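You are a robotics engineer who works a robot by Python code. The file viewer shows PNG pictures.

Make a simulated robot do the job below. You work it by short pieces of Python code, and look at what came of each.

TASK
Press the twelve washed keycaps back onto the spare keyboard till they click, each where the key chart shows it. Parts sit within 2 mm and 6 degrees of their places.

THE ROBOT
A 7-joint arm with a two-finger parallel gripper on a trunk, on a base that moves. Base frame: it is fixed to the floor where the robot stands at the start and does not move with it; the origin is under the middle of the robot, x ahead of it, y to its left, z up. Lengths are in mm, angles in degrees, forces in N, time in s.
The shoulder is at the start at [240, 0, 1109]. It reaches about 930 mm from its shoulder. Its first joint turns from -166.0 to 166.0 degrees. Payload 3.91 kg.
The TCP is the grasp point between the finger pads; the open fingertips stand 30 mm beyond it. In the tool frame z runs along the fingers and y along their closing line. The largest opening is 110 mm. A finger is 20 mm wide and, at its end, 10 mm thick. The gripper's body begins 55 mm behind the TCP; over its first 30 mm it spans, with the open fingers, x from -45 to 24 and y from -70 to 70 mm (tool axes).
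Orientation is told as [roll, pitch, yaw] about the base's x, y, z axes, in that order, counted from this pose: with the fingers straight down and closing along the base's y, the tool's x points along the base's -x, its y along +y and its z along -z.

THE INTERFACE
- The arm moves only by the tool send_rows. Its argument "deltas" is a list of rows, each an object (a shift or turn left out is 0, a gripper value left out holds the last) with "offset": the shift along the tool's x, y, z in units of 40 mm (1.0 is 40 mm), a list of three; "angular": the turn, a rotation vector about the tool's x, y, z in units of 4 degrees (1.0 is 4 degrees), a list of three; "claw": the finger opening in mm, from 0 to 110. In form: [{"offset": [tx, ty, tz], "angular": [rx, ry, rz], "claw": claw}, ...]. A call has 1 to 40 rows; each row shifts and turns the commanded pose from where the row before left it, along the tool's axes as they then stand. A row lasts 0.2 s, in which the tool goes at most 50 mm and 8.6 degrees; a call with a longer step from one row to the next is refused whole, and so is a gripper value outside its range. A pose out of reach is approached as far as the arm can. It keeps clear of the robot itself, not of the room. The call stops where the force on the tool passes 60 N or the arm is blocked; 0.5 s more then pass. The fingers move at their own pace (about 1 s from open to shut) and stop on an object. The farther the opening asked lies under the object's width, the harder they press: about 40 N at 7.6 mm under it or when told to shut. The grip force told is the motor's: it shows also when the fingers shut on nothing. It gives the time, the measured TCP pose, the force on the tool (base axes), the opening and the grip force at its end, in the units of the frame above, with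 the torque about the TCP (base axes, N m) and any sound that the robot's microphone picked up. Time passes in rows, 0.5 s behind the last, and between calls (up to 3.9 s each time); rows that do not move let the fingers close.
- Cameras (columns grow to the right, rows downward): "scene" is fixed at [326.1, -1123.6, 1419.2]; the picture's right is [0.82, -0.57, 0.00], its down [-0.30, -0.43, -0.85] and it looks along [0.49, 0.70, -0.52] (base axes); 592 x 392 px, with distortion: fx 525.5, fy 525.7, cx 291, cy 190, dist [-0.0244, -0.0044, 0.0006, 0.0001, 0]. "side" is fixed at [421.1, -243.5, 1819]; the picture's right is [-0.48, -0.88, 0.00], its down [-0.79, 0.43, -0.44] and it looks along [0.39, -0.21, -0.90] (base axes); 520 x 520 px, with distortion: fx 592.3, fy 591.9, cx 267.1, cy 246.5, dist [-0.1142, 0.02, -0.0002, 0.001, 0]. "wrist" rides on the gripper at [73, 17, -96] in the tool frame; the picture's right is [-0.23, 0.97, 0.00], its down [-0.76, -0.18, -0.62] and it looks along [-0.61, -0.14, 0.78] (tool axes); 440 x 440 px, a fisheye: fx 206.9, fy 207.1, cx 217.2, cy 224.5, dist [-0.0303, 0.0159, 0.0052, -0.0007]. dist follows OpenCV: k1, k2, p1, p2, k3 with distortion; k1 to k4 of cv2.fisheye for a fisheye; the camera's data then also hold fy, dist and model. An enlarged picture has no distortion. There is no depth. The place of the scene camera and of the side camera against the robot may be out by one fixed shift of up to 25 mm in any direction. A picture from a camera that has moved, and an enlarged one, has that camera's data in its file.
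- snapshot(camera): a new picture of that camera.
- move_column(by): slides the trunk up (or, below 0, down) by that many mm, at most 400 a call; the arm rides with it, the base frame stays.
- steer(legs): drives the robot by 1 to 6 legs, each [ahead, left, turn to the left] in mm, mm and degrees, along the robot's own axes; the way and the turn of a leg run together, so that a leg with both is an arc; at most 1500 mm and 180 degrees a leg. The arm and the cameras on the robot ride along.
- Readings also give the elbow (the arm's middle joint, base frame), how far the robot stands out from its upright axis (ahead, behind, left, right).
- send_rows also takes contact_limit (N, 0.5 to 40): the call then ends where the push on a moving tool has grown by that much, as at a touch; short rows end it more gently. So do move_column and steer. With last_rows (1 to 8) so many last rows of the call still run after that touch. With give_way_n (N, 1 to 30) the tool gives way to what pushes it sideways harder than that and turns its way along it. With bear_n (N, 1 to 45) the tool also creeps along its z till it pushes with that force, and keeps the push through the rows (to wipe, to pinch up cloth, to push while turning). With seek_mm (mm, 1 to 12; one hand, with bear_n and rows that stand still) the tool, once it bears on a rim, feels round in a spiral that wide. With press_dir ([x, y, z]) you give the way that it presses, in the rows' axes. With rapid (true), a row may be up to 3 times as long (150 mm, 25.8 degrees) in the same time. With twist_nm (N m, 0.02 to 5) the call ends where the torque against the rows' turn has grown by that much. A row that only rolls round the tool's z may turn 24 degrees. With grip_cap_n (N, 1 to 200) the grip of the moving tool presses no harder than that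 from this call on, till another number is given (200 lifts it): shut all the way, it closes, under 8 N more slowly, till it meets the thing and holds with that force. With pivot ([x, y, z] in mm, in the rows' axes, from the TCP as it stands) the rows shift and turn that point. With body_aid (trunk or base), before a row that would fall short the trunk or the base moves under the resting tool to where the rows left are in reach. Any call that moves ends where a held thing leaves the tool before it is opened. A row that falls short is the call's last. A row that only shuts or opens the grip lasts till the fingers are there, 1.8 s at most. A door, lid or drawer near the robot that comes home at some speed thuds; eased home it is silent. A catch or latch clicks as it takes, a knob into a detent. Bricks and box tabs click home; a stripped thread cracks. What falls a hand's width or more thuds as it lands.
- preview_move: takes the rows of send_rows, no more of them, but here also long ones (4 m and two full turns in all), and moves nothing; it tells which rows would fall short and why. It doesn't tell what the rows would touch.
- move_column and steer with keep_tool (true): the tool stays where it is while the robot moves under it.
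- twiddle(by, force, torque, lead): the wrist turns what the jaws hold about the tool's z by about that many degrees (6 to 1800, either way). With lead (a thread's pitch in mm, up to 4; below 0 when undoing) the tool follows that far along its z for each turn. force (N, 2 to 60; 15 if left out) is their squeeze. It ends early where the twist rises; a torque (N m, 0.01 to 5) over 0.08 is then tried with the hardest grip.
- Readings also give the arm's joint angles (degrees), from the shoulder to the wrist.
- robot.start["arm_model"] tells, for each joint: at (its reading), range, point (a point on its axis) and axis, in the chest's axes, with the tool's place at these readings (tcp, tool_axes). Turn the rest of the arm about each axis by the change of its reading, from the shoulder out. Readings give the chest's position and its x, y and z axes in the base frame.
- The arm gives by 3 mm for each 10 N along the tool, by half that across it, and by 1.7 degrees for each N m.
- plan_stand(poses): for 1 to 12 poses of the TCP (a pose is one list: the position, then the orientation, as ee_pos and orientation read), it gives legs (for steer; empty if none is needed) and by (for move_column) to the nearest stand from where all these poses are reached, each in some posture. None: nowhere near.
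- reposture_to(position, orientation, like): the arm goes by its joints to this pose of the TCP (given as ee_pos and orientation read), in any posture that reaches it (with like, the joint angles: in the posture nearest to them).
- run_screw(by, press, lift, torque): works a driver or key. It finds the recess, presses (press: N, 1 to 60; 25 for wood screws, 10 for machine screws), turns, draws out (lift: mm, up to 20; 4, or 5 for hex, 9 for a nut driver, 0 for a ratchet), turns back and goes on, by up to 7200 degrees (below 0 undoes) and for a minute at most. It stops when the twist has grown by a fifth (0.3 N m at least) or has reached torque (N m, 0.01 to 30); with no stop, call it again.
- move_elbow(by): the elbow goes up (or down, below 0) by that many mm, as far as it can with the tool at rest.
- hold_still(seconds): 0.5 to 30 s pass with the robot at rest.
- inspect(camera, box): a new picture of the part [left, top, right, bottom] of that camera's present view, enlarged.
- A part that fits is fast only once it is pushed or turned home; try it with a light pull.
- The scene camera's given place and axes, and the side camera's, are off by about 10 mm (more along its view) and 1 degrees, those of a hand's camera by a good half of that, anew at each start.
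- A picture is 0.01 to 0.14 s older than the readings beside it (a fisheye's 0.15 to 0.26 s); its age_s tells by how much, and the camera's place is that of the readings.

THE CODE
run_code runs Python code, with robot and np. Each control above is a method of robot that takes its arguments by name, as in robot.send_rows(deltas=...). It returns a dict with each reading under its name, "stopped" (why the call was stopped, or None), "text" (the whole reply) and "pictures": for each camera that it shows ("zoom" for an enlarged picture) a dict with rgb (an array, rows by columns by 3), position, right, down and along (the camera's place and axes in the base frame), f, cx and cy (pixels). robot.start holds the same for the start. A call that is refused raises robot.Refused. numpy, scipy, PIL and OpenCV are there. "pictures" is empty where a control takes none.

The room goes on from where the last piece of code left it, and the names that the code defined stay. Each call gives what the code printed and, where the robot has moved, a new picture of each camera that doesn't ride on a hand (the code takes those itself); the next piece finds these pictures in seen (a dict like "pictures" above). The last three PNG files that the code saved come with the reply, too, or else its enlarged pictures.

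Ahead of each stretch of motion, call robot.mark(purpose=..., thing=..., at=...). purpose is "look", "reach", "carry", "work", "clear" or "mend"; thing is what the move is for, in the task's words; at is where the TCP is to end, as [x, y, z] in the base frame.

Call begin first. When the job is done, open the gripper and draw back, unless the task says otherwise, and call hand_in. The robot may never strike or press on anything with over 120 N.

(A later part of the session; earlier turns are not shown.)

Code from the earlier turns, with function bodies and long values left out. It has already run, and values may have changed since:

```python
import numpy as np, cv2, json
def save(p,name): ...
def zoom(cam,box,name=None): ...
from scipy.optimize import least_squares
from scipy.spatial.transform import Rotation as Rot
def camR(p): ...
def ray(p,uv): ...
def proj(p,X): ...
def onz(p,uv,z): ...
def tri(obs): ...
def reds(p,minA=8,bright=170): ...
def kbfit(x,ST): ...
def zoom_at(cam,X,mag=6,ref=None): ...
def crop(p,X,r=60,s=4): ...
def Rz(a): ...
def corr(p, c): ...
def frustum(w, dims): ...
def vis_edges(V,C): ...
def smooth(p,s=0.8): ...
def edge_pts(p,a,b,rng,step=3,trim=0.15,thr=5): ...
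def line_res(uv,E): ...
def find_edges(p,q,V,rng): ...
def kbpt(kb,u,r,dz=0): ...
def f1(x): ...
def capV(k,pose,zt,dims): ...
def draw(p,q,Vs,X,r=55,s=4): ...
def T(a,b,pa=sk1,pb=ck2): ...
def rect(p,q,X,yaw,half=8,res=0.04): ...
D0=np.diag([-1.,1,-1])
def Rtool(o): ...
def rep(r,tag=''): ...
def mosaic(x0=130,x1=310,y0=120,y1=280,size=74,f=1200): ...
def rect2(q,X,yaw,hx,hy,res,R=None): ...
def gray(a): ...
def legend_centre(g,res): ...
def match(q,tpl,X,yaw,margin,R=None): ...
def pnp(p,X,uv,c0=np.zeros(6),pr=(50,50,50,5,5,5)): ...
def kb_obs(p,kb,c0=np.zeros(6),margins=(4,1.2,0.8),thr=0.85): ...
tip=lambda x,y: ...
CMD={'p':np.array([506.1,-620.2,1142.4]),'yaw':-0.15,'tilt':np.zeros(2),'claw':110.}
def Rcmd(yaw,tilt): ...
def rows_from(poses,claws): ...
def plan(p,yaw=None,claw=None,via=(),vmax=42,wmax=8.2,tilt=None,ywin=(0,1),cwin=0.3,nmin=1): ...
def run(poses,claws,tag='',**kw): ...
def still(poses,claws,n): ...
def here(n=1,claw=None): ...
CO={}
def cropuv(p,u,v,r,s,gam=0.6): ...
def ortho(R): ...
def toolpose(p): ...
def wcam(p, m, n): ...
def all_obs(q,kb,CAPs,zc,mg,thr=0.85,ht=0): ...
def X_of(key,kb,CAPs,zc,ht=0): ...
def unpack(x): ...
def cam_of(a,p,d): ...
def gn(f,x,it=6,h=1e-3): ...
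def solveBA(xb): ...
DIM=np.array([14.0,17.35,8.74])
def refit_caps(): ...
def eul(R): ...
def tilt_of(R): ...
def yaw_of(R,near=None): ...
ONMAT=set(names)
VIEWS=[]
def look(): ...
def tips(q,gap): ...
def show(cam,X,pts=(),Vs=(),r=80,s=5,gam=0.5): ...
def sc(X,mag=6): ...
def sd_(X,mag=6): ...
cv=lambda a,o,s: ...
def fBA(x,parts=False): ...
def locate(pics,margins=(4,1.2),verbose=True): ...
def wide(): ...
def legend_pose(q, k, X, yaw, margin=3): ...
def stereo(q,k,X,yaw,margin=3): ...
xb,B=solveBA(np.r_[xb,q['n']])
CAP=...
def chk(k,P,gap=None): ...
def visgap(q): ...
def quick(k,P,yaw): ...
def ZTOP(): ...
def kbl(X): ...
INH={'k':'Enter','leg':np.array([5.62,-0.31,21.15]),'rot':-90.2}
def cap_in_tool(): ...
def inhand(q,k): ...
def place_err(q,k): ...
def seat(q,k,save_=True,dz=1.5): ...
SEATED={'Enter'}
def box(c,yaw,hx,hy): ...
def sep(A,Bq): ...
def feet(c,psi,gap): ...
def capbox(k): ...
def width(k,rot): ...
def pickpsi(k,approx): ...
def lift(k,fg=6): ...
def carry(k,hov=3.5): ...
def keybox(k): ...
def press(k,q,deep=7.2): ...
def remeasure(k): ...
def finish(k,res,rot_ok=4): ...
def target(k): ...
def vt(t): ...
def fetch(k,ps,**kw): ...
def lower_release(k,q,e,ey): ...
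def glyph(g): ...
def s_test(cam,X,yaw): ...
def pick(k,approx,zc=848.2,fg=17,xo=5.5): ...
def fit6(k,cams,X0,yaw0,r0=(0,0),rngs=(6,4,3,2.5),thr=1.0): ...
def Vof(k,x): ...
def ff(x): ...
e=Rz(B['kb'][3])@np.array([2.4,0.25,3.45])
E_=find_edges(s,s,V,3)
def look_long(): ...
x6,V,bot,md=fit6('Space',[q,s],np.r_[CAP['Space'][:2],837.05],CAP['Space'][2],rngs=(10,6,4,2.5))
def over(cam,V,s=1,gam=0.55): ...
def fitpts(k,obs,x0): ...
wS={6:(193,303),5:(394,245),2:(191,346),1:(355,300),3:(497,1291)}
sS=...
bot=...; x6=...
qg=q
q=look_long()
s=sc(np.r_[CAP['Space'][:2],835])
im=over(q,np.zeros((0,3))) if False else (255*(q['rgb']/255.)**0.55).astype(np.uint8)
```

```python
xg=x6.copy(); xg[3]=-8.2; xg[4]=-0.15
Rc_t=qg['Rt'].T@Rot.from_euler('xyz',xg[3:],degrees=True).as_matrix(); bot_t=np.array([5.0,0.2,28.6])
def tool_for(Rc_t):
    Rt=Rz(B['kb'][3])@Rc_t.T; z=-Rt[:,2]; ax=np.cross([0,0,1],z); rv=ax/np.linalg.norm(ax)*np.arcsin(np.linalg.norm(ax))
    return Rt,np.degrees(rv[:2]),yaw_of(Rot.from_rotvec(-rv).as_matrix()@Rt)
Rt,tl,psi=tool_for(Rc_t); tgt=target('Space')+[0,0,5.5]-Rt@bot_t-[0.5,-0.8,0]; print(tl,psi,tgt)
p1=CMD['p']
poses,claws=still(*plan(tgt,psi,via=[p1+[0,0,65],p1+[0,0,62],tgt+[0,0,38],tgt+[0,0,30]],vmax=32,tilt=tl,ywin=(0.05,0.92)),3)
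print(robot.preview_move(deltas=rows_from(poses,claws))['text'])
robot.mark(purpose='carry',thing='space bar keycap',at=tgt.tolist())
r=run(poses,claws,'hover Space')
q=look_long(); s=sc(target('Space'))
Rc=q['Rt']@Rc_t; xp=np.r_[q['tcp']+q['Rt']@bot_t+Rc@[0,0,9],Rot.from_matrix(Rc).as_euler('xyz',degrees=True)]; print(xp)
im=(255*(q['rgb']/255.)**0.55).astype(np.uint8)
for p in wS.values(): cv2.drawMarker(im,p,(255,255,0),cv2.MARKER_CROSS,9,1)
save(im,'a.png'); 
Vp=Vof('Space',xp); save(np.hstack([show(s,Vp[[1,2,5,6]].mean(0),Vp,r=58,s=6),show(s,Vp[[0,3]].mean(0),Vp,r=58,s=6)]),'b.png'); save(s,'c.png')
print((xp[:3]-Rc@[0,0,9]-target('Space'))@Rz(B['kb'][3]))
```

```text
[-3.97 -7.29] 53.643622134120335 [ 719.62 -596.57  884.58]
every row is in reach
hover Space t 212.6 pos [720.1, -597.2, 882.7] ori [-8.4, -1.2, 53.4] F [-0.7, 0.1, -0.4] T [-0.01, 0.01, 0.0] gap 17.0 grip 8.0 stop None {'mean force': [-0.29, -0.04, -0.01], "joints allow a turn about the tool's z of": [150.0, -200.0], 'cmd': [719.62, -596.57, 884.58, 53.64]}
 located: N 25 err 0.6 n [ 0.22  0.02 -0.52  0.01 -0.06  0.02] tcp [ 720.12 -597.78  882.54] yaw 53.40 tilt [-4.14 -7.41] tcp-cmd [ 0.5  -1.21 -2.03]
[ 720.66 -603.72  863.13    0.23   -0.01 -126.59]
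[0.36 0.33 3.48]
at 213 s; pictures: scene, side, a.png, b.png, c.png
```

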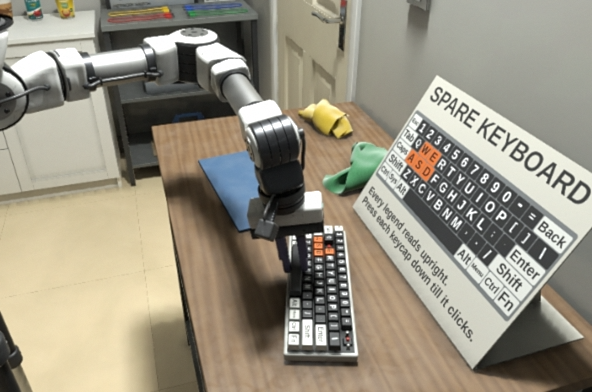

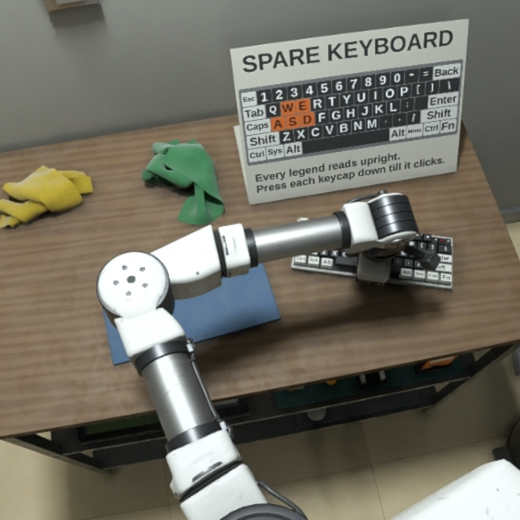

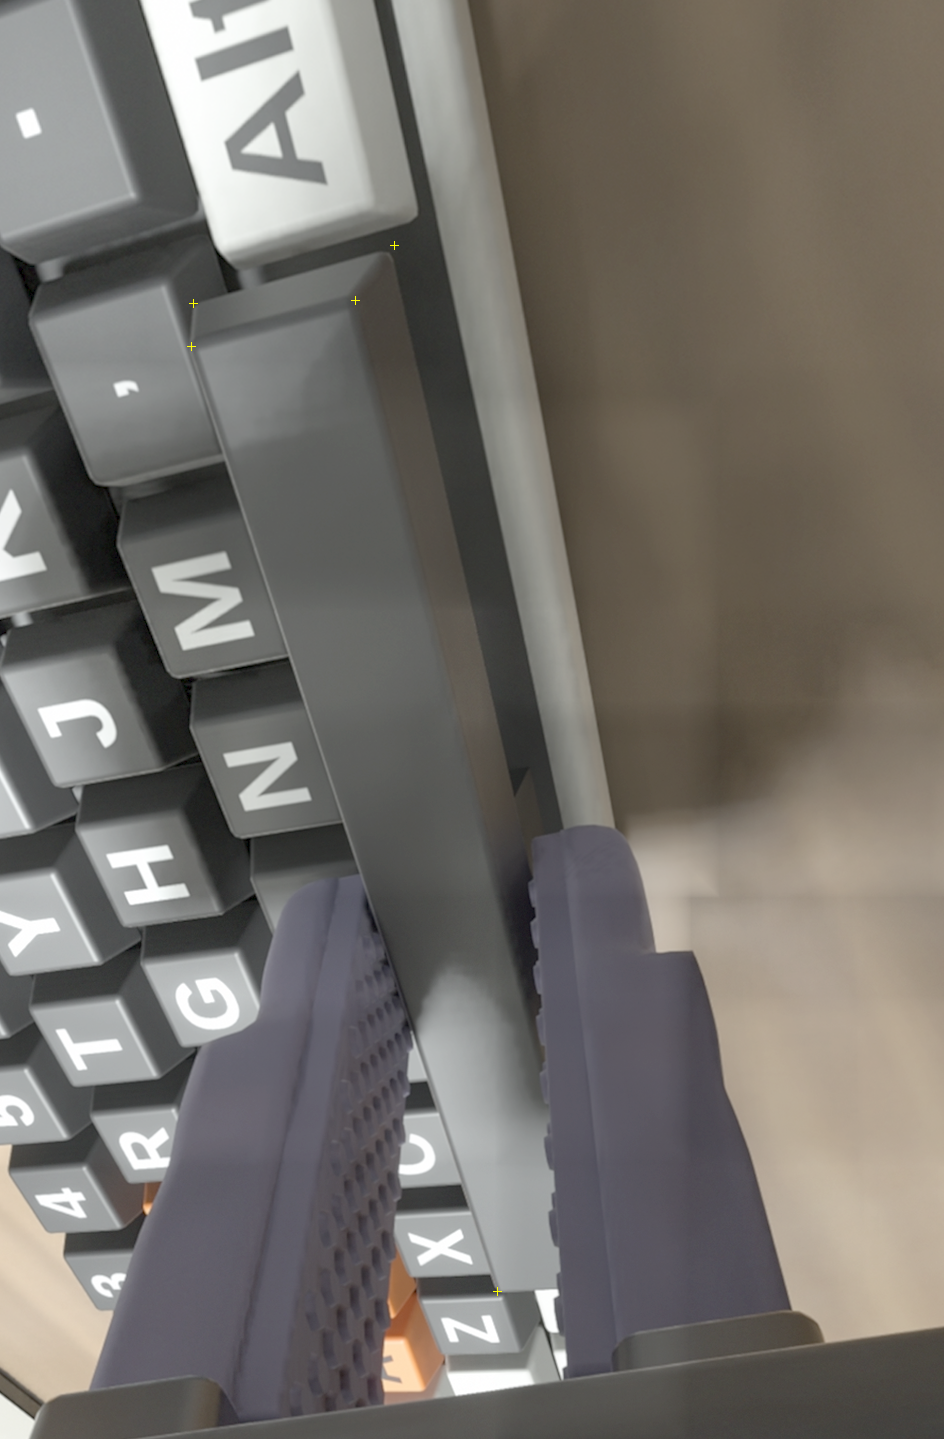

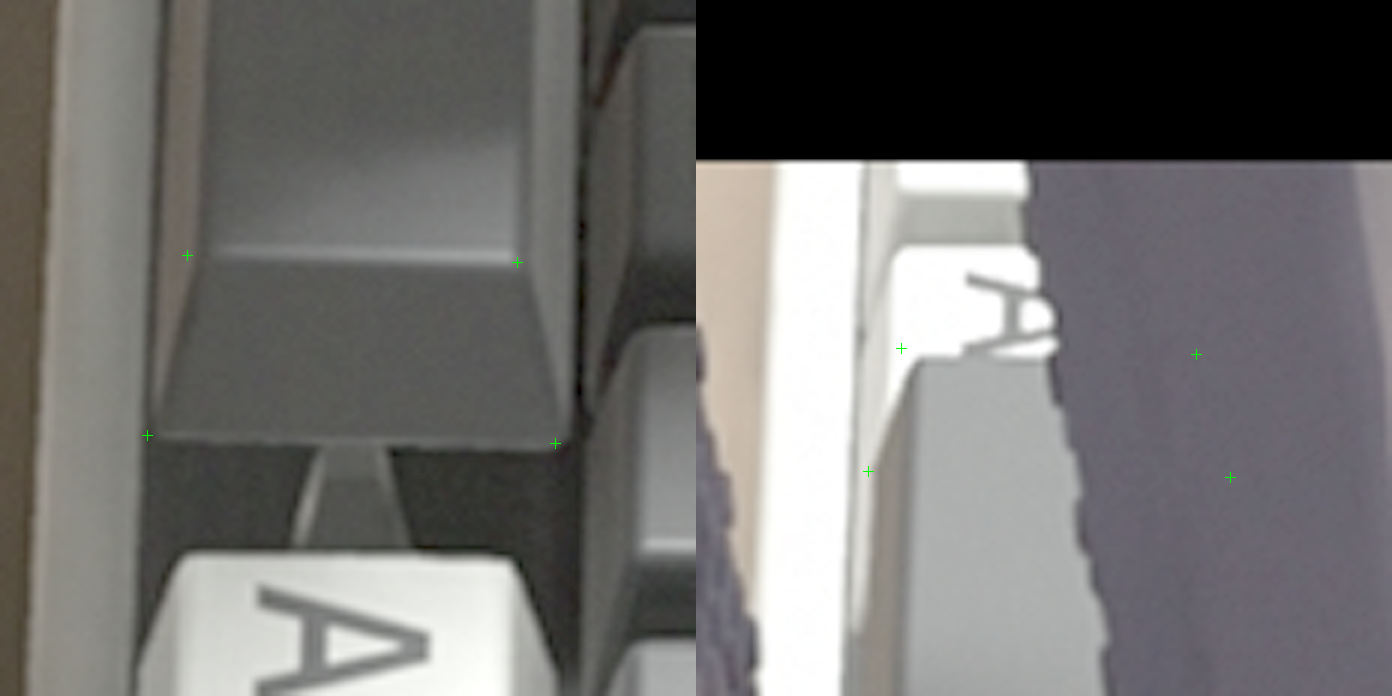

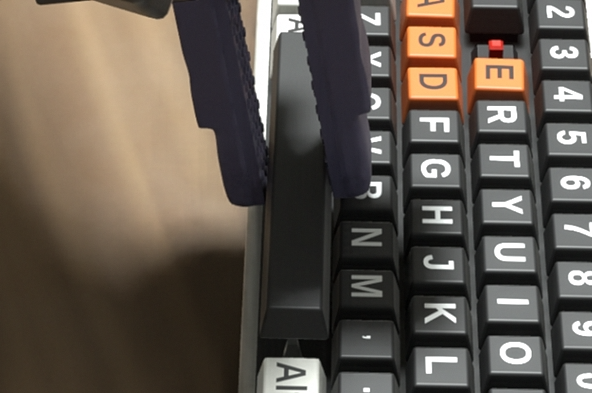

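```python
_,o1=crop(s,Vp[[1,2,5,6]].mean(0),58,6); _,o2=crop(s,Vp[[0,3]].mean(0),58,6)
sS={i:cv(uv,np.array(o1),6) for i,uv in {1:(200,254),2:(529,261),5:(155,441),6:(568,450)}.items()}; sS[0]=cv((218,356),np.array(o2),6)
wS={6:(194,305),5:(391,251),2:(191,346),1:(356,301),3:(497,1291)}
x6,bot,sdv=fitpts('Space',[(q,wS,1.5),(s,sS,0.6)],xp); print(x6,sdv,(bot-target('Space'))@Rz(B['kb'][3]),'yaw',x6[5]-B['kb'][3])
xe,V,bote,md=fit6('Space',[q,s],x6[:3],x6[5],x6[3:5],rngs=(3,2.5)); print(xe,md,(bote-target('Space'))@Rz(B['kb'][3]))
print('tips',np.array([kbl(t)-kbl(target('Space')) for t in tips(q,17)]))
```

```text
[ 721.05 -603.84  862.67    0.56   -0.16 -126.71] 1.1633375436387434 [0.25 0.78 3.02] yaw -0.44341248711401704
[ 720.69 -604.07  863.1     0.34    0.04 -126.68] 0.5745710493350772 [0.62 0.58 3.45]
tips [[  4.73  -8.5    0.68]
 [  4.89   9.91   3.41]
 [-14.22  -8.39   1.04]
 [-14.06  10.03   3.78]]
at 213 s; pictures: none, as the robot has not moved
```

```python
e=Rz(B['kb'][3])@np.array([0.4,0.7,3.0+0.65])
r=lower_release('Space',q,e,-0.43)
q=look_long(); s=sc(target('Space'))
xs=np.r_[target('Space')+[0,0,1.2],0,0,B['kb'][3]]; Vp=Vof('Space',xs)
save(over(q,Vp),'a.png'); save(np.hstack([show(s,Vp[[1,2,5,6]].mean(0),Vp,r=58,s=6),show(s,Vp[[0,3]].mean(0),Vp,r=58,s=6)]),'b.png')
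xe,V,bote,md=fit6('Space',[q,s],xs[:3],xs[5],rngs=(4,3,2.5)); print((xe[:3]-target('Space'))@Rz(B['kb'][3]),xe[3:],md)
```

```text
release Space t 214.5 pos [720.4, -598.5, 879.6] ori [-8.4, -1.1, 53.9] F [0.7, 0.6, -0.1] T [0.01, 0.01, 0.0] gap 25.1 grip 0.0 stop None {'mean force': [0.07, -0.09, 0.03], "joints allow a turn about the tool's z of": [150.0, -200.0], 'cmd': [719.29, -595.83, 881.58, 54.07]}
 located: N 25 err 0.53 n [ 1.78  0.33  0.65 -0.07  0.   -0.1 ] tcp [ 720.72 -597.    880.54] yaw 53.90 tilt [-4.08 -7.44] tcp-cmd [ 1.43 -1.17 -1.03]
[0.14 0.09 1.19] [  -0.45   -0.16 -126.21] 0.48441912436138906
at 215 s; pictures: scene, side, a.png, b.png
```

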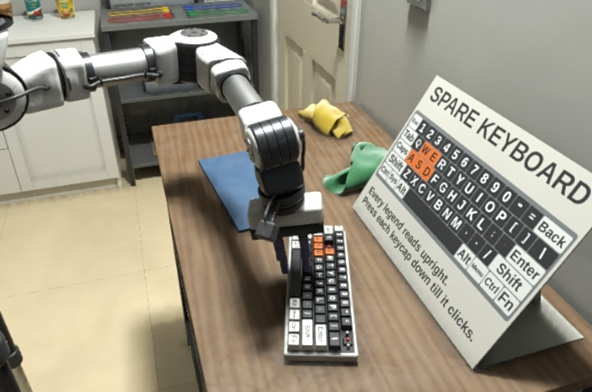

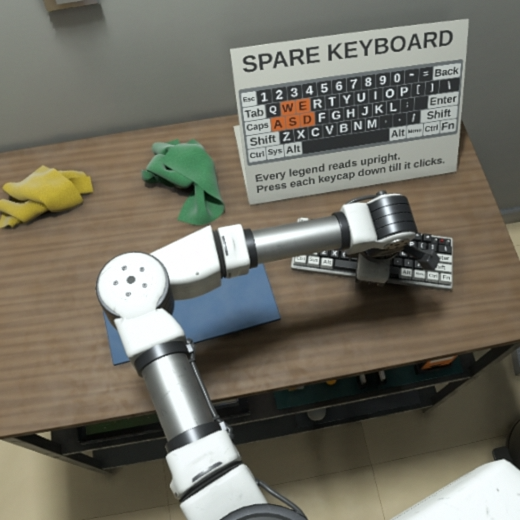

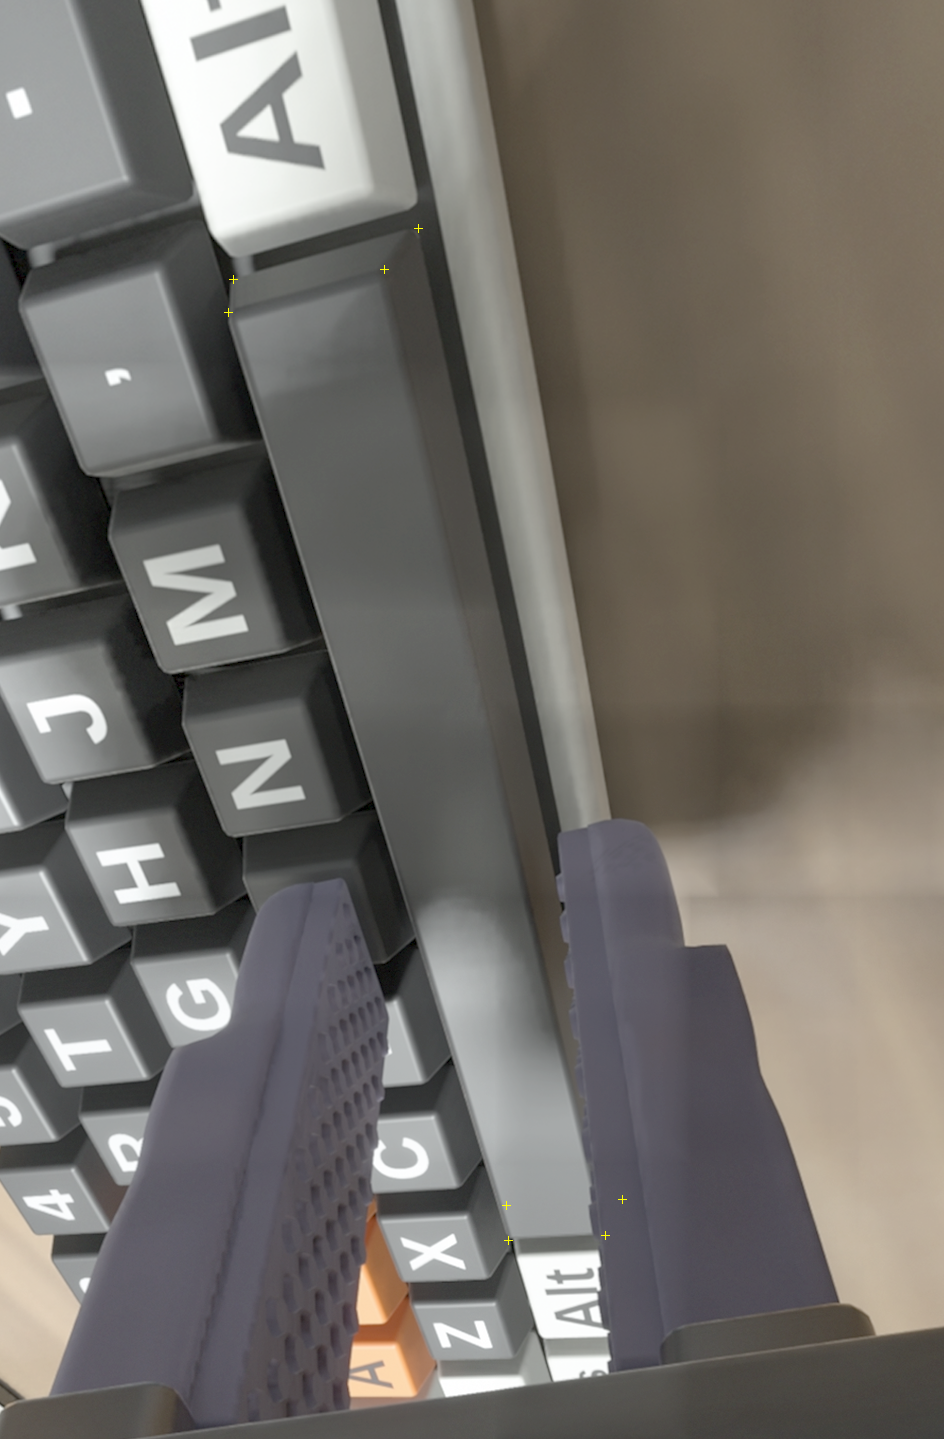

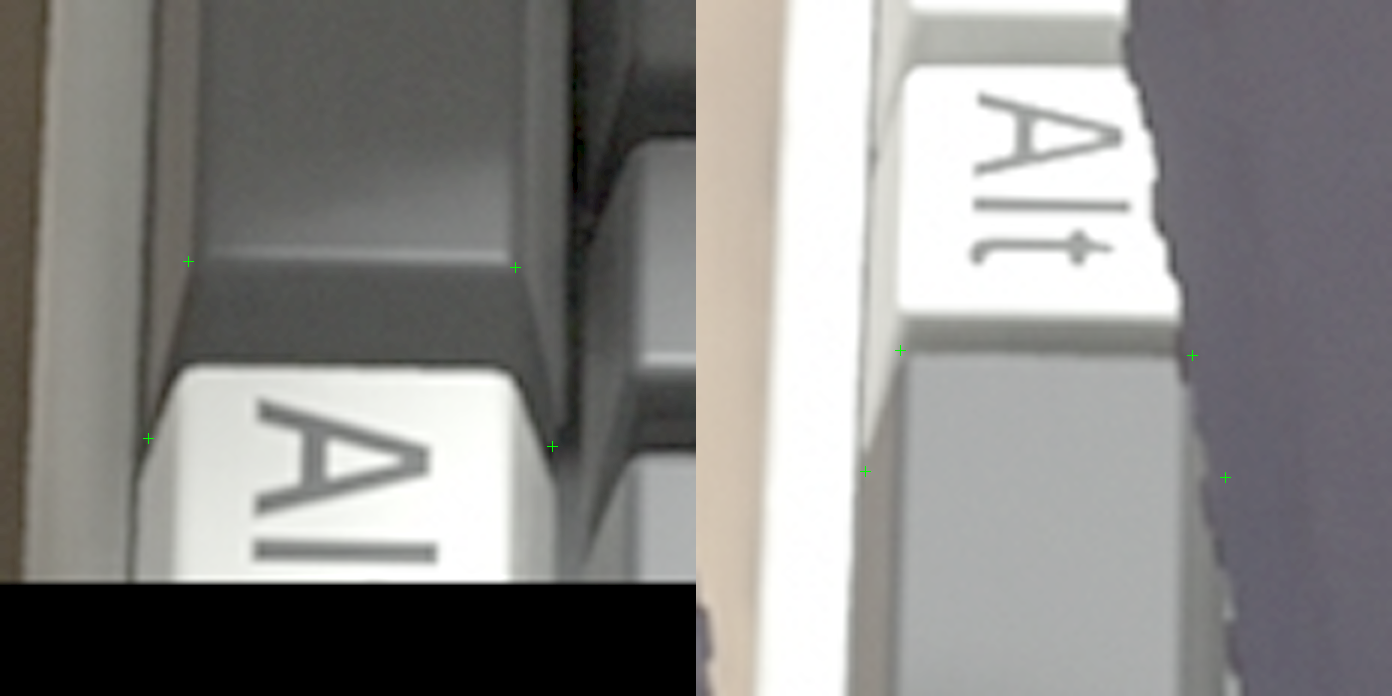

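```python
offc=np.array([0.8,-1.0,-1.0]); top=target('Space')+[0,0,30]-offc
robot.mark(purpose='work',thing='space bar keycap',at=(top+offc).tolist())
tl=np.array([0.1,0.2]); a=plan(top+[0,0,5.5],tilt=tl,nmin=3)
zs=(2.5,-0.5,-3,-5.2,-7.4,-7.4)
r=run(a[0]+[a[0][-1]]+[(top+[0,0,z],CMD['yaw'],tl) for z in zs],[None]*len(a[0])+[0]+[None]*len(zs),'press Space',grip_cap_n=10)
q=look_long(); s=sc(target('Space')); print(q['tcp'][2]-30-ZTOP(),kbl(q['tcp'])-kbl(target('Space')))
xs=np.r_[target('Space'),0,0,B['kb'][3]]; Vp=Vof('Space',xs); save(over(q,Vp),'a.png'); save(over(s,Vp,2),'b.png')
```

```text
press Space t 218.0 pos [718.8, -604.0, 881.3] ori [0.0, 0.0, 53.9] F [-1.6, 0.4, 17.5] T [0.03, 0.04, -0.01] gap 0.0 grip 28.0 stop None {"joints allow a turn about the tool's z of": [140.0, -200.0], 'heard': 'snap', 'cmd': [719.83, -602.25, 874.25, 54.07]}
 located: N 26 err 0.66 n [ 0.81  0.12 -0.52 -0.01 -0.03  0.07] tcp [ 720.38 -603.34  880.85] yaw 53.80 tilt [-0.06  0.06] tcp-cmd [ 0.55 -1.09  6.6 ]
0.20287917221969565 [ 0.22 -0.15 30.2 ]
at 218 s; pictures: scene, side, a.png, b.png
```

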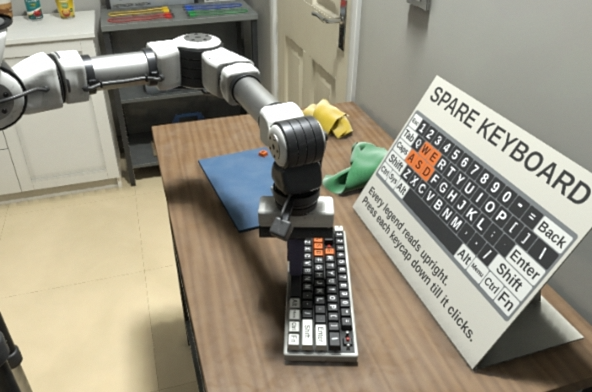

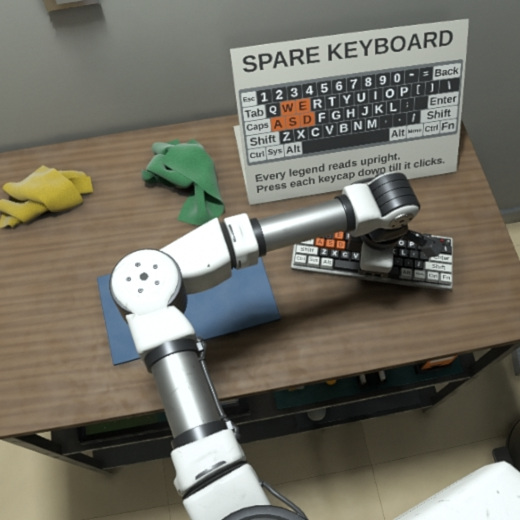

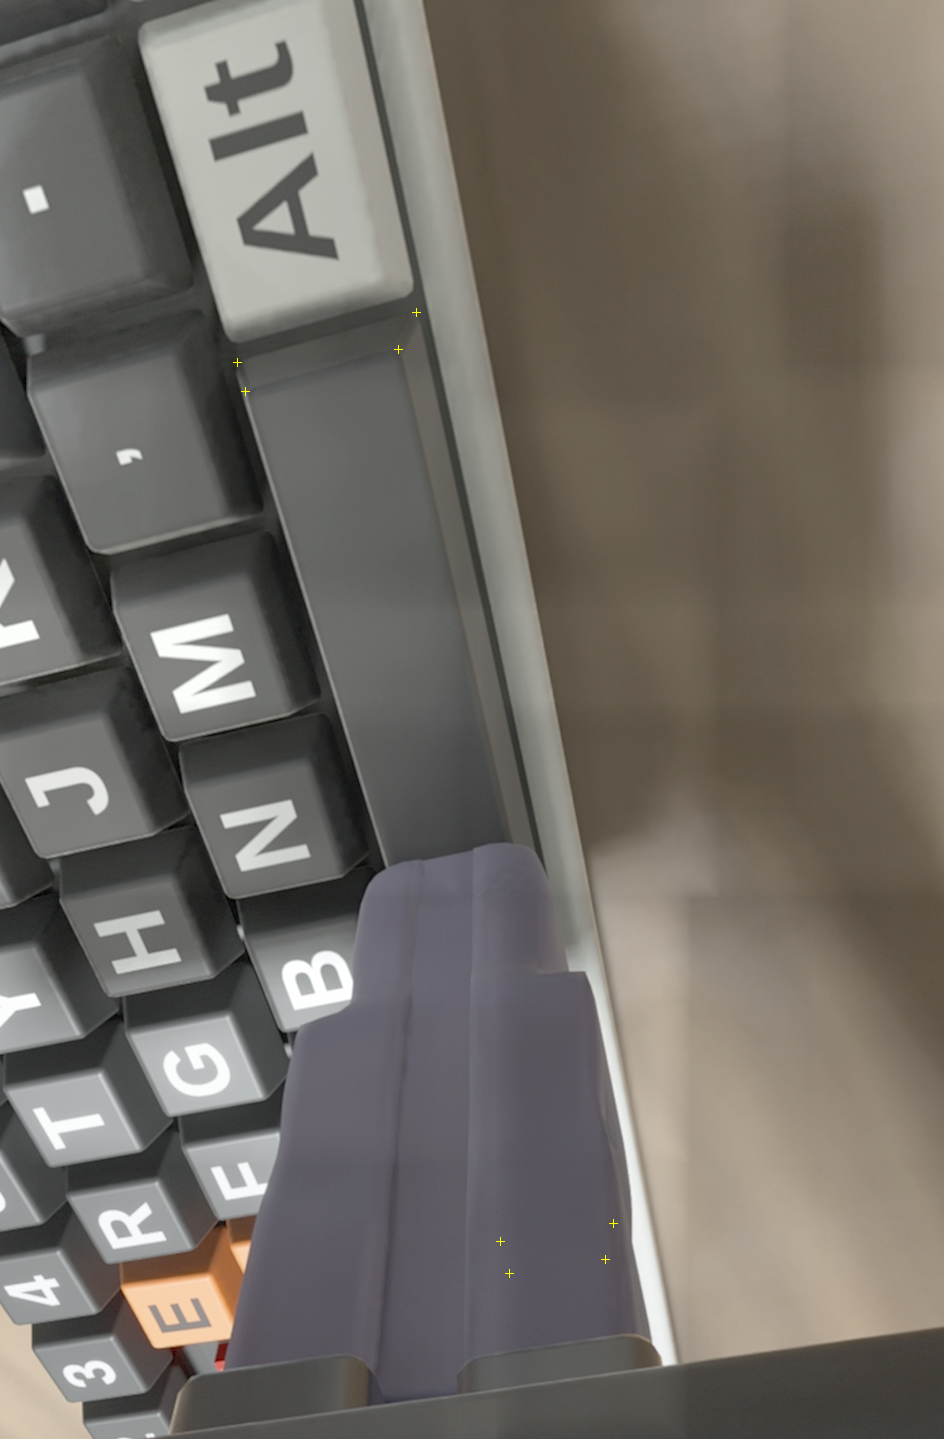

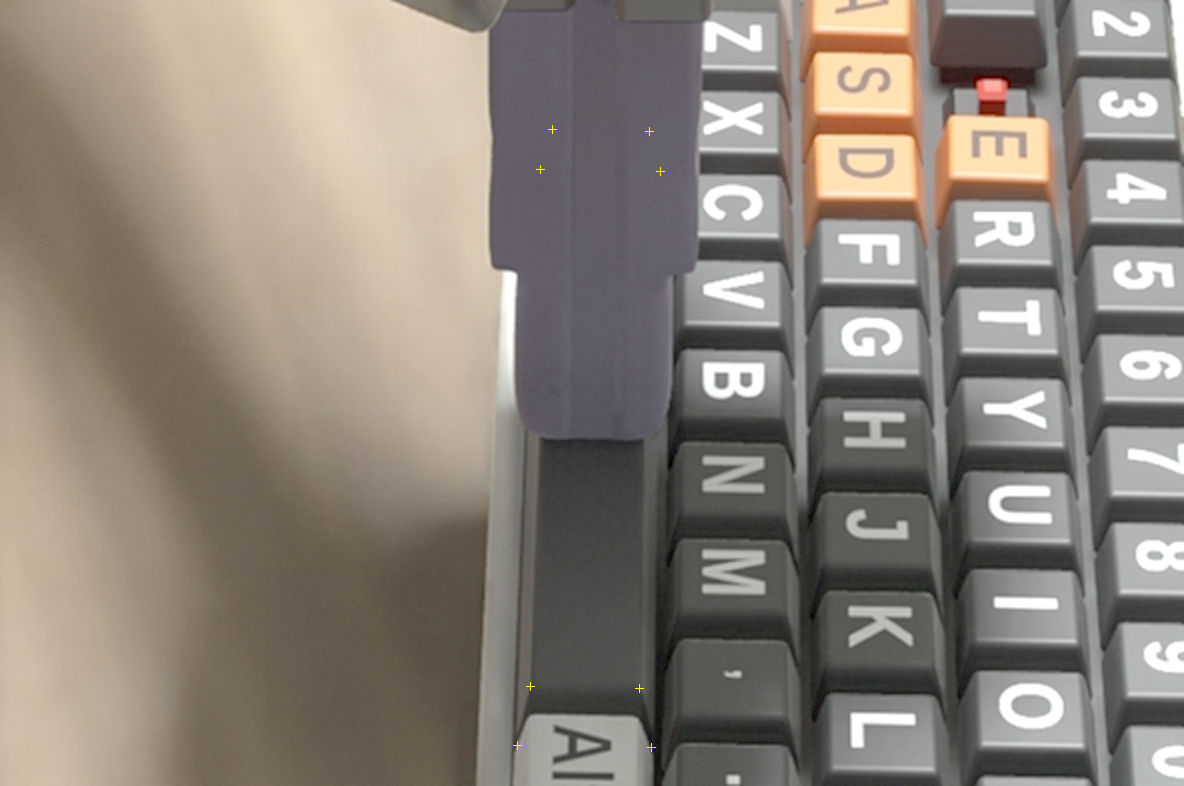

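```python
SEATED.add('Space')
OFFM=np.array([1.9,-1.5]); OFFK=np.array([0.6,-1.0])
def pick(k,approx,zc=848.2,fg=17,xo=5.5):
    ps=pickpsi(k,approx); rot=(CAP[k][2]-ps+180)%360-180; w=width(k,rot)
    xh=-Rz(ps)[:,0]; ax=np.cross([0,0,1],xh)[:2]; tl=np.array([0.22,0.52])+1.15*ax
    tgt=np.r_[CAP[k][:2]-OFFM,868]-xo*xh; p0=CMD['p']
    up=np.r_[p0[:2],915]
    robot.mark(purpose='reach',thing=k+' keycap',at=[*(tgt[:2]+OFFM),858])
    poses,claws=plan(tgt,ps,w+5,via=[up,up,tgt+[0,0,57],tgt+[0,0,47],tgt+[0,0,40]],vmax=38,tilt=tl,ywin=(0.08,0.88),cwin=0.2)
    poses+=[(np.r_[tgt[:2],z],ps,tl) for z in(861.5,856.5,852,zc,zc)]; claws+=[None]*5
    pv=robot.preview_move(deltas=rows_from(poses,claws))['text']
    if 'every row' not in pv: print(pv); raise RuntimeError('reach')
    r=run(poses,claws,'on mat '+k,grip_cap_n=fg)
    assert not r['stopped']
    assert r['wrist_force'][2]<32, 'landed on something'
    INH.update(k=k,leg=np.array([xo,0,21.1]),rot=rot); ONMAT.discard(k)
    r=run(*still(*here(1,0),2),'grip '+k)
    return r,w
def carry(k,hov=3.5):
    d=(B['kb'][3]-INH['rot']-CMD['yaw']+180)%360-180
    psi=CMD['yaw']+d; assert -45<psi<240
    tgt=target(k)-Rz(psi)@D0@cap_in_tool()-np.r_[OFFK,0]; tgt[2]=ZTOP()+30+hov+0.5; p1=CMD['p']
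    poses,claws=still(*plan(tgt,psi,via=[p1+[0,0,58],p1+[0,0,58],tgt+[0,0,35],tgt+[0,0,30]],vmax=36,tilt=(0,0.1),ywin=(0.05,0.92)),2)
    pv=robot.preview_move(deltas=rows_from(poses,claws))['text']
    if 'every row' not in pv: print(pv); raise RuntimeError('reach')
    robot.mark(purpose='carry',thing=k+' keycap',at=tgt.tolist())
    return run(poses,claws,'hover '+k)
res=fetch('W',107)
if res and abs(INH['leg'][1])<0.5: ok,q=finish('W',res)
```

```text
remeasure W [ 0.04 -0.17] -0.3 0.96
on mat W t 222.3 pos [909.2, -196.2, 858.2] ori [0.0, -1.1, 106.7] F [-2.0, 0.7, 22.2] T [-0.14, 0.01, -0.01] gap 22.5 grip 0.0 stop None {"joints allow a turn about the tool's z of": [140.0, -200.0], 'cmd': [907.61, -193.95, 848.2, 106.9]}
grip W t 223.9 pos [909.5, -196.3, 858.2] ori [0.0, -1.2, 106.7] F [-1.1, 2.5, 21.2] T [-0.09, 0.0, 0.0] gap 17.6 grip 15.3 stop None {'mean force': [-1.68, 1.78, 20.9], "joints allow a turn about the tool's z of": [140.0, -200.0], 'cmd': [907.61, -193.95, 848.2, 106.9]}
 located: N 0 err None n [0. 0. 0. 0. 0. 0.] tcp [ 909.67 -196.1   858.32] yaw 106.93 tilt [1.05 0.29] tcp-cmd [ 2.05 -2.15 10.12]
 in hand [ 5.35  0.44 21.1 ] rot -89.76 score 0.94 centre [ 5.42  0.4  21.1 ] uv [563.71 443.31]
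lift W t 225.1 pos [910.7, -195.4, 859.8] ori [0.2, -1.7, 106.8] F [-0.7, 0.5, 0.2] T [0.0, 0.03, 0.02] gap 17.6 grip 8.3 stop None {"joints allow a turn about the tool's z of": [140.0, -200.0], 'cmd': [907.61, -193.95, 861.0, 106.9]}
 held
hover W t 229.7 pos [812.8, -581.7, 883.7] ori [0.1, 0.1, -36.5] F [0.7, -0.7, 0.6] T [-0.01, 0.0, -0.02] gap 17.6 grip 8.1 stop None {'mean force': [-0.29, -0.16, -0.04], "joints allow a turn about the tool's z of": [40.0, -310.0], 'cmd': [813.85, -580.14, 884.65, -36.5]}
 located: N 52 err 0.66 n [-0.35  1.63  0.89 -0.11 -0.   -0.03] tcp [ 813.46 -581.52  883.98] yaw -36.51 tilt [0.16 0.06] tcp-cmd [-0.39 -1.38 -0.67]
 in hand [ 5.34  0.46 21.1 ] rot -89.74 score 0.96 centre [ 5.42  0.41 21.1 ] uv [563.82 443.34]
 error u,v,z [ 0.84 -0.64  3.34] yaw 0.01
release W t 231.8 pos [815.4, -580.4, 880.1] ori [0.1, 0.0, -37.0] F [-0.9, 0.1, 0.8] T [0.0, 0.01, -0.02] gap 26.4 grip 0.1 stop None {'mean force': [-0.06, -0.14, -0.01], "joints allow a turn about the tool's z of": [40.0, -300.0], 'cmd': [814.87, -579.84, 881.96, -36.52]}
 located: N 51 err 0.66 n [ 0.69  0.85 -0.14 -0.17 -0.06  0.04] tcp [ 815.31 -580.75  880.99] yaw -36.90 tilt [0.13 0.02] tcp-cmd [ 0.44 -0.91 -0.97]
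 seat W offset u,v,z (if centred) [-0.42  0.12  1.09] yaw -0.52 score 0.98
press W t 235.3 pos [810.0, -577.8, 879.9] ori [0.2, -0.1, -36.9] F [-0.6, 1.8, 14.3] T [0.02, 0.04, 0.0] gap 0.7 grip 0.0 stop None {"joints allow a turn about the tool's z of": [40.0, -310.0], 'heard': 'snap', 'cmd': [809.89, -576.68, 874.42, -36.52]}
 located: N 50 err 0.67 n [-0.94  0.64 -1.97 -0.13 -0.01 -0.02] tcp [ 810.42 -577.44  880.59] yaw -36.84 tilt [-0.   -0.12] tcp-cmd [ 0.53 -0.76  6.18]
 tips over key tops -0.06
SEATED W
at 235 s; pictures: scene, side, c.png, a.png, b.png
```

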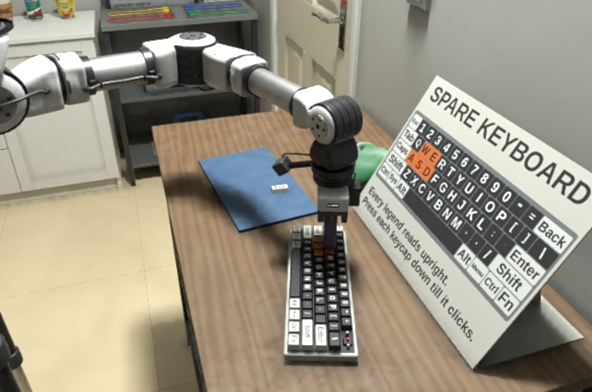

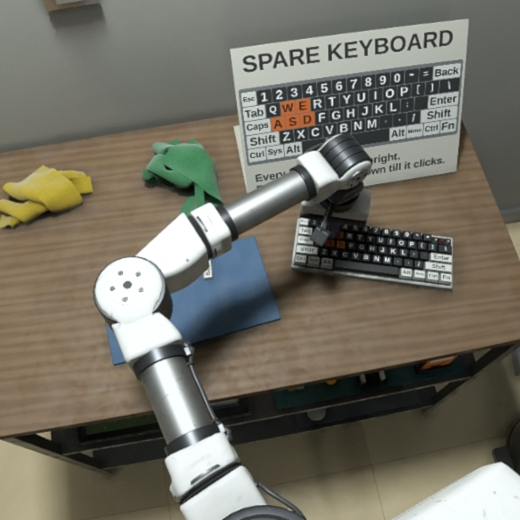

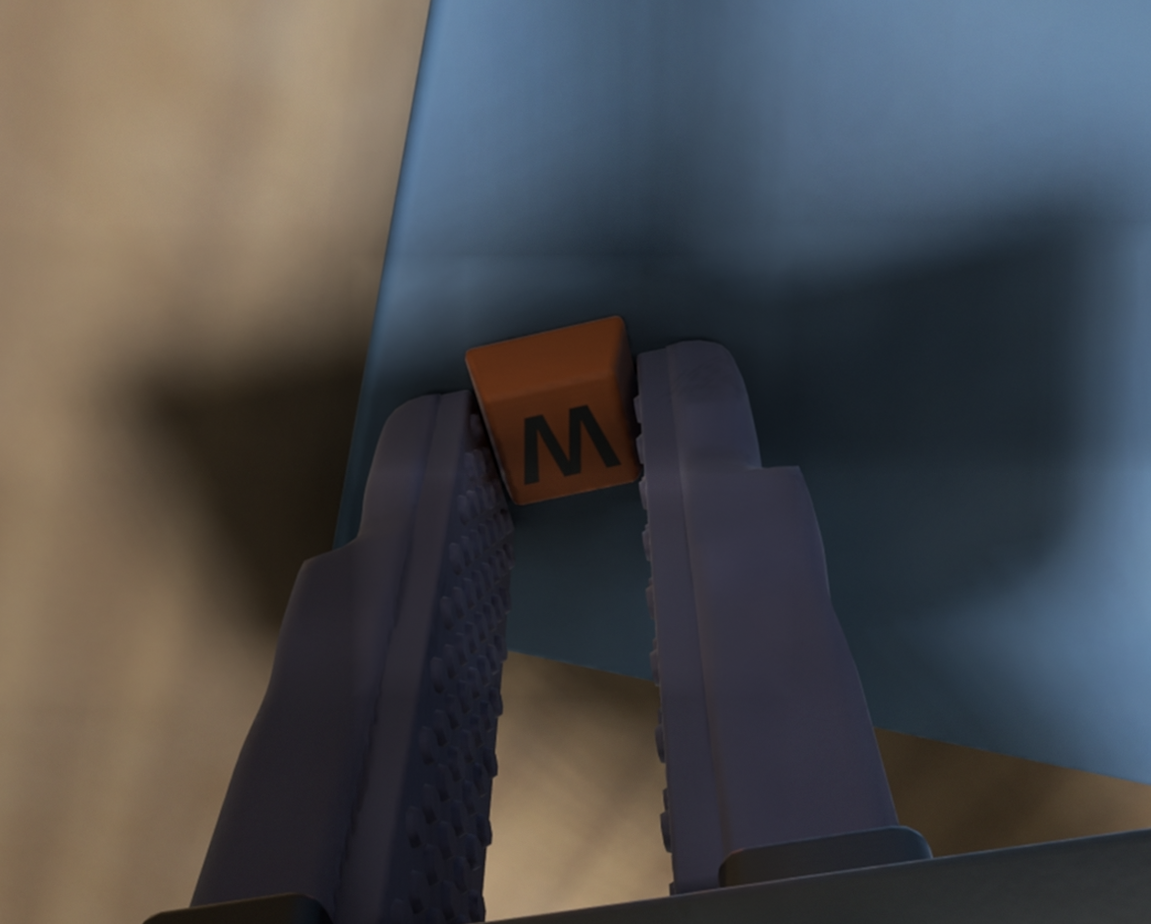

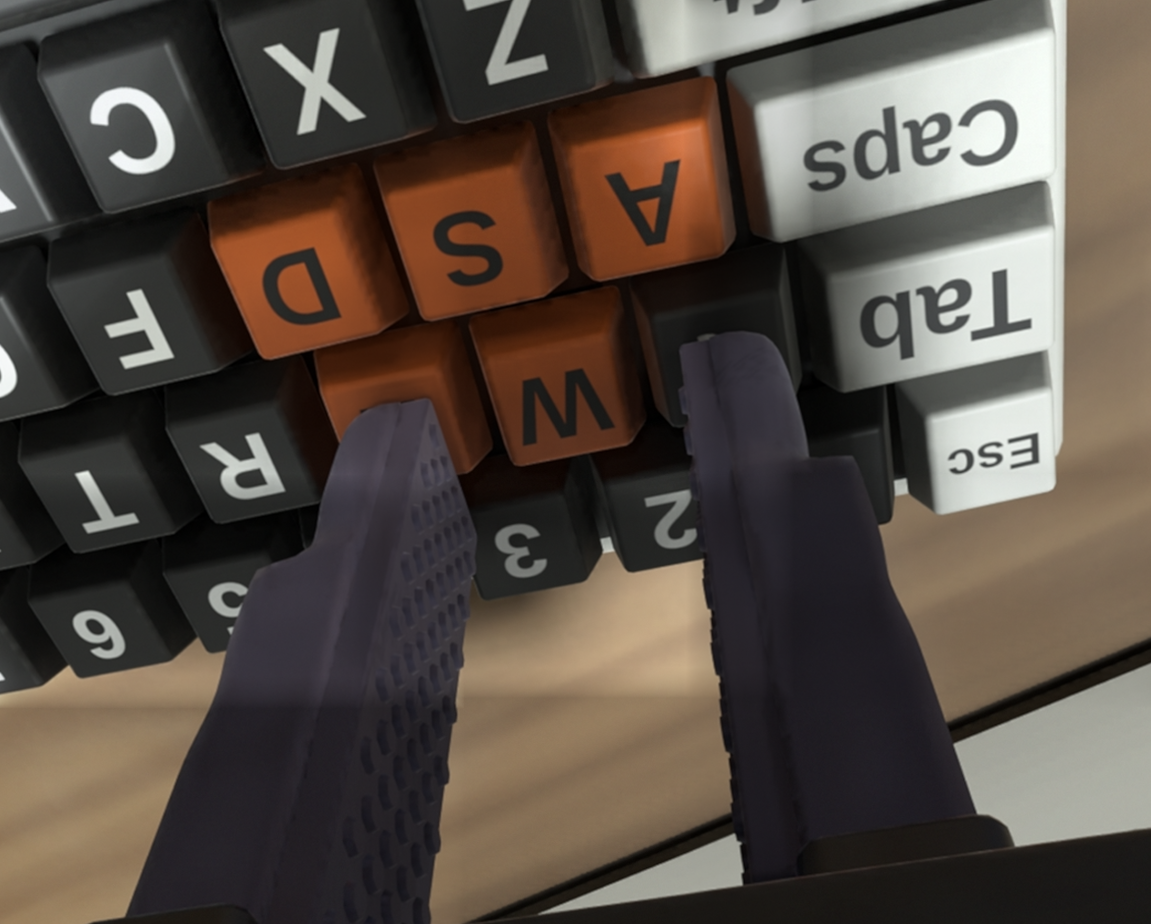

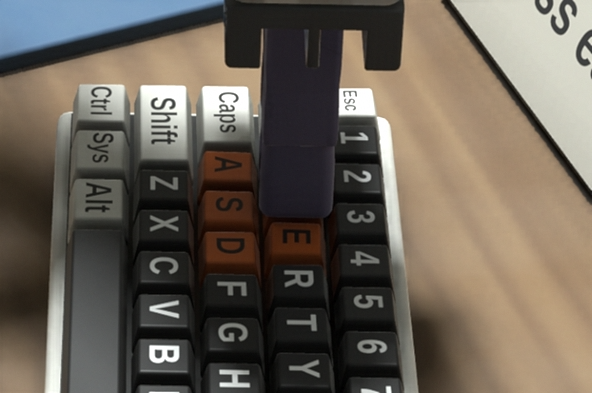

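```python
OFFM=np.array([1.6,-1.2]); OFFK=np.array([-0.2,-1.2])
res=fetch('Back',68.8)
if res and abs(cap_in_tool()[1])<0.6: ok,q=finish('Back',res)
```

```text
remeasure Back [0.13 0.08] -0.3 0.96
on mat Back t 239.8 pos [857.3, -347.2, 857.8] ori [0.0, -1.1, 68.9] F [-2.1, 2.8, 21.8] T [-0.2, -0.04, -0.06] gap 41.9 grip 0.0 stop None {"joints allow a turn about the tool's z of": [130.0, -220.0], 'cmd': [856.74, -346.15, 848.2, 69.31]}
grip Back t 241.4 pos [857.8, -347.4, 857.8] ori [0.0, -1.1, 68.9] F [-1.9, 2.7, 23.8] T [-0.18, 0.06, -0.01] gap 36.5 grip 14.8 stop None {'mean force': [-1.47, 1.53, 23.68], "joints allow a turn about the tool's z of": [130.0, -220.0], 'cmd': [856.74, -346.15, 848.2, 69.31]}
 located: N 0 err None n [0. 0. 0. 0. 0. 0.] tcp [ 858.91 -348.15  858.36] yaw 69.02 tilt [ 0.93 -0.32] tcp-cmd [ 2.17 -2.   10.16]
 in hand [ 5.61 -0.16 21.1 ] rot -90.07 score 0.91 centre [ 5.76  0.14 21.1 ] uv [557.67 442.31]
lift Back t 242.6 pos [858.0, -349.1, 859.1] ori [0.5, -1.2, 68.9] F [1.5, 0.2, 0.2] T [0.01, 0.01, 0.0] gap 36.5 grip 7.9 stop None {"joints allow a turn about the tool's z of": [130.0, -220.0], 'cmd': [856.74, -346.15, 861.0, 69.31]}
 held
hover Back t 246.5 pos [705.5, -762.1, 883.5] ori [-0.1, 0.1, -36.5] F [0.5, 0.4, -0.9] T [-0.03, -0.02, -0.01] gap 36.2 grip 7.5 stop None {'mean force': [0.06, 0.07, -0.18], "joints allow a turn about the tool's z of": [50.0, -290.0], 'cmd': [706.63, -759.98, 884.65, -36.19]}
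 located: N 35 err 0.8 n [ 0.22  2.46  0.81  0.23 -0.26 -0.08] tcp [ 706.67 -760.89  883.66] yaw -36.39 tilt [ 0.12 -0.07] tcp-cmd [ 0.04 -0.92 -0.99]
 in hand [ 5.61 -0.16 21.1 ] rot -90.04 score 0.94 centre [ 5.76  0.14 21.1 ] uv [557.69 442.32]
 error u,v,z [-0.46  0.02  3.01] yaw -0.18
release Back t 248.3 pos [705.5, -761.3, 880.4] ori [-0.1, 0.0, -36.5] F [0.3, -0.4, -0.2] T [0.02, 0.03, -0.02] gap 43.6 grip 0.0 stop None {'mean force': [0.29, -0.06, 0.12], "joints allow a turn about the tool's z of": [50.0, -290.0], 'cmd': [706.33, -760.34, 882.29, -36.02]}
 located: N 33 err 0.83 n [-0.44  2.49  0.33  0.01  0.05 -0.01] tcp [ 706.86 -761.2   881.38] yaw -36.42 tilt [-0.07  0.1 ] tcp-cmd [ 0.53 -0.86 -0.91]
 seat Back offset u,v,z (if centred) [-0.09  0.03  1.17] yaw -0.19 score 0.99
press Back t 252.4 pos [700.9, -757.9, 880.9] ori [-0.3, -0.2, -36.5] F [-0.8, 0.1, 16.2] T [0.04, 0.04, 0.01] gap 12.8 grip 0.1 stop None {"joints allow a turn about the tool's z of": [50.0, -290.0], 'heard': 'snap', 'cmd': [701.34, -756.8, 874.36, -36.02]}
 located: N 38 err 0.79 n [ 0.21  0.07 -0.18  0.14 -0.   -0.03] tcp [ 702.   -757.55  880.84] yaw -36.41 tilt [-0.33 -0.05] tcp-cmd [ 0.66 -0.75  6.48]
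 tips over key tops 0.19
SEATED Back
at 252 s; pictures: scene, side, c.png, a.png, b.png
```

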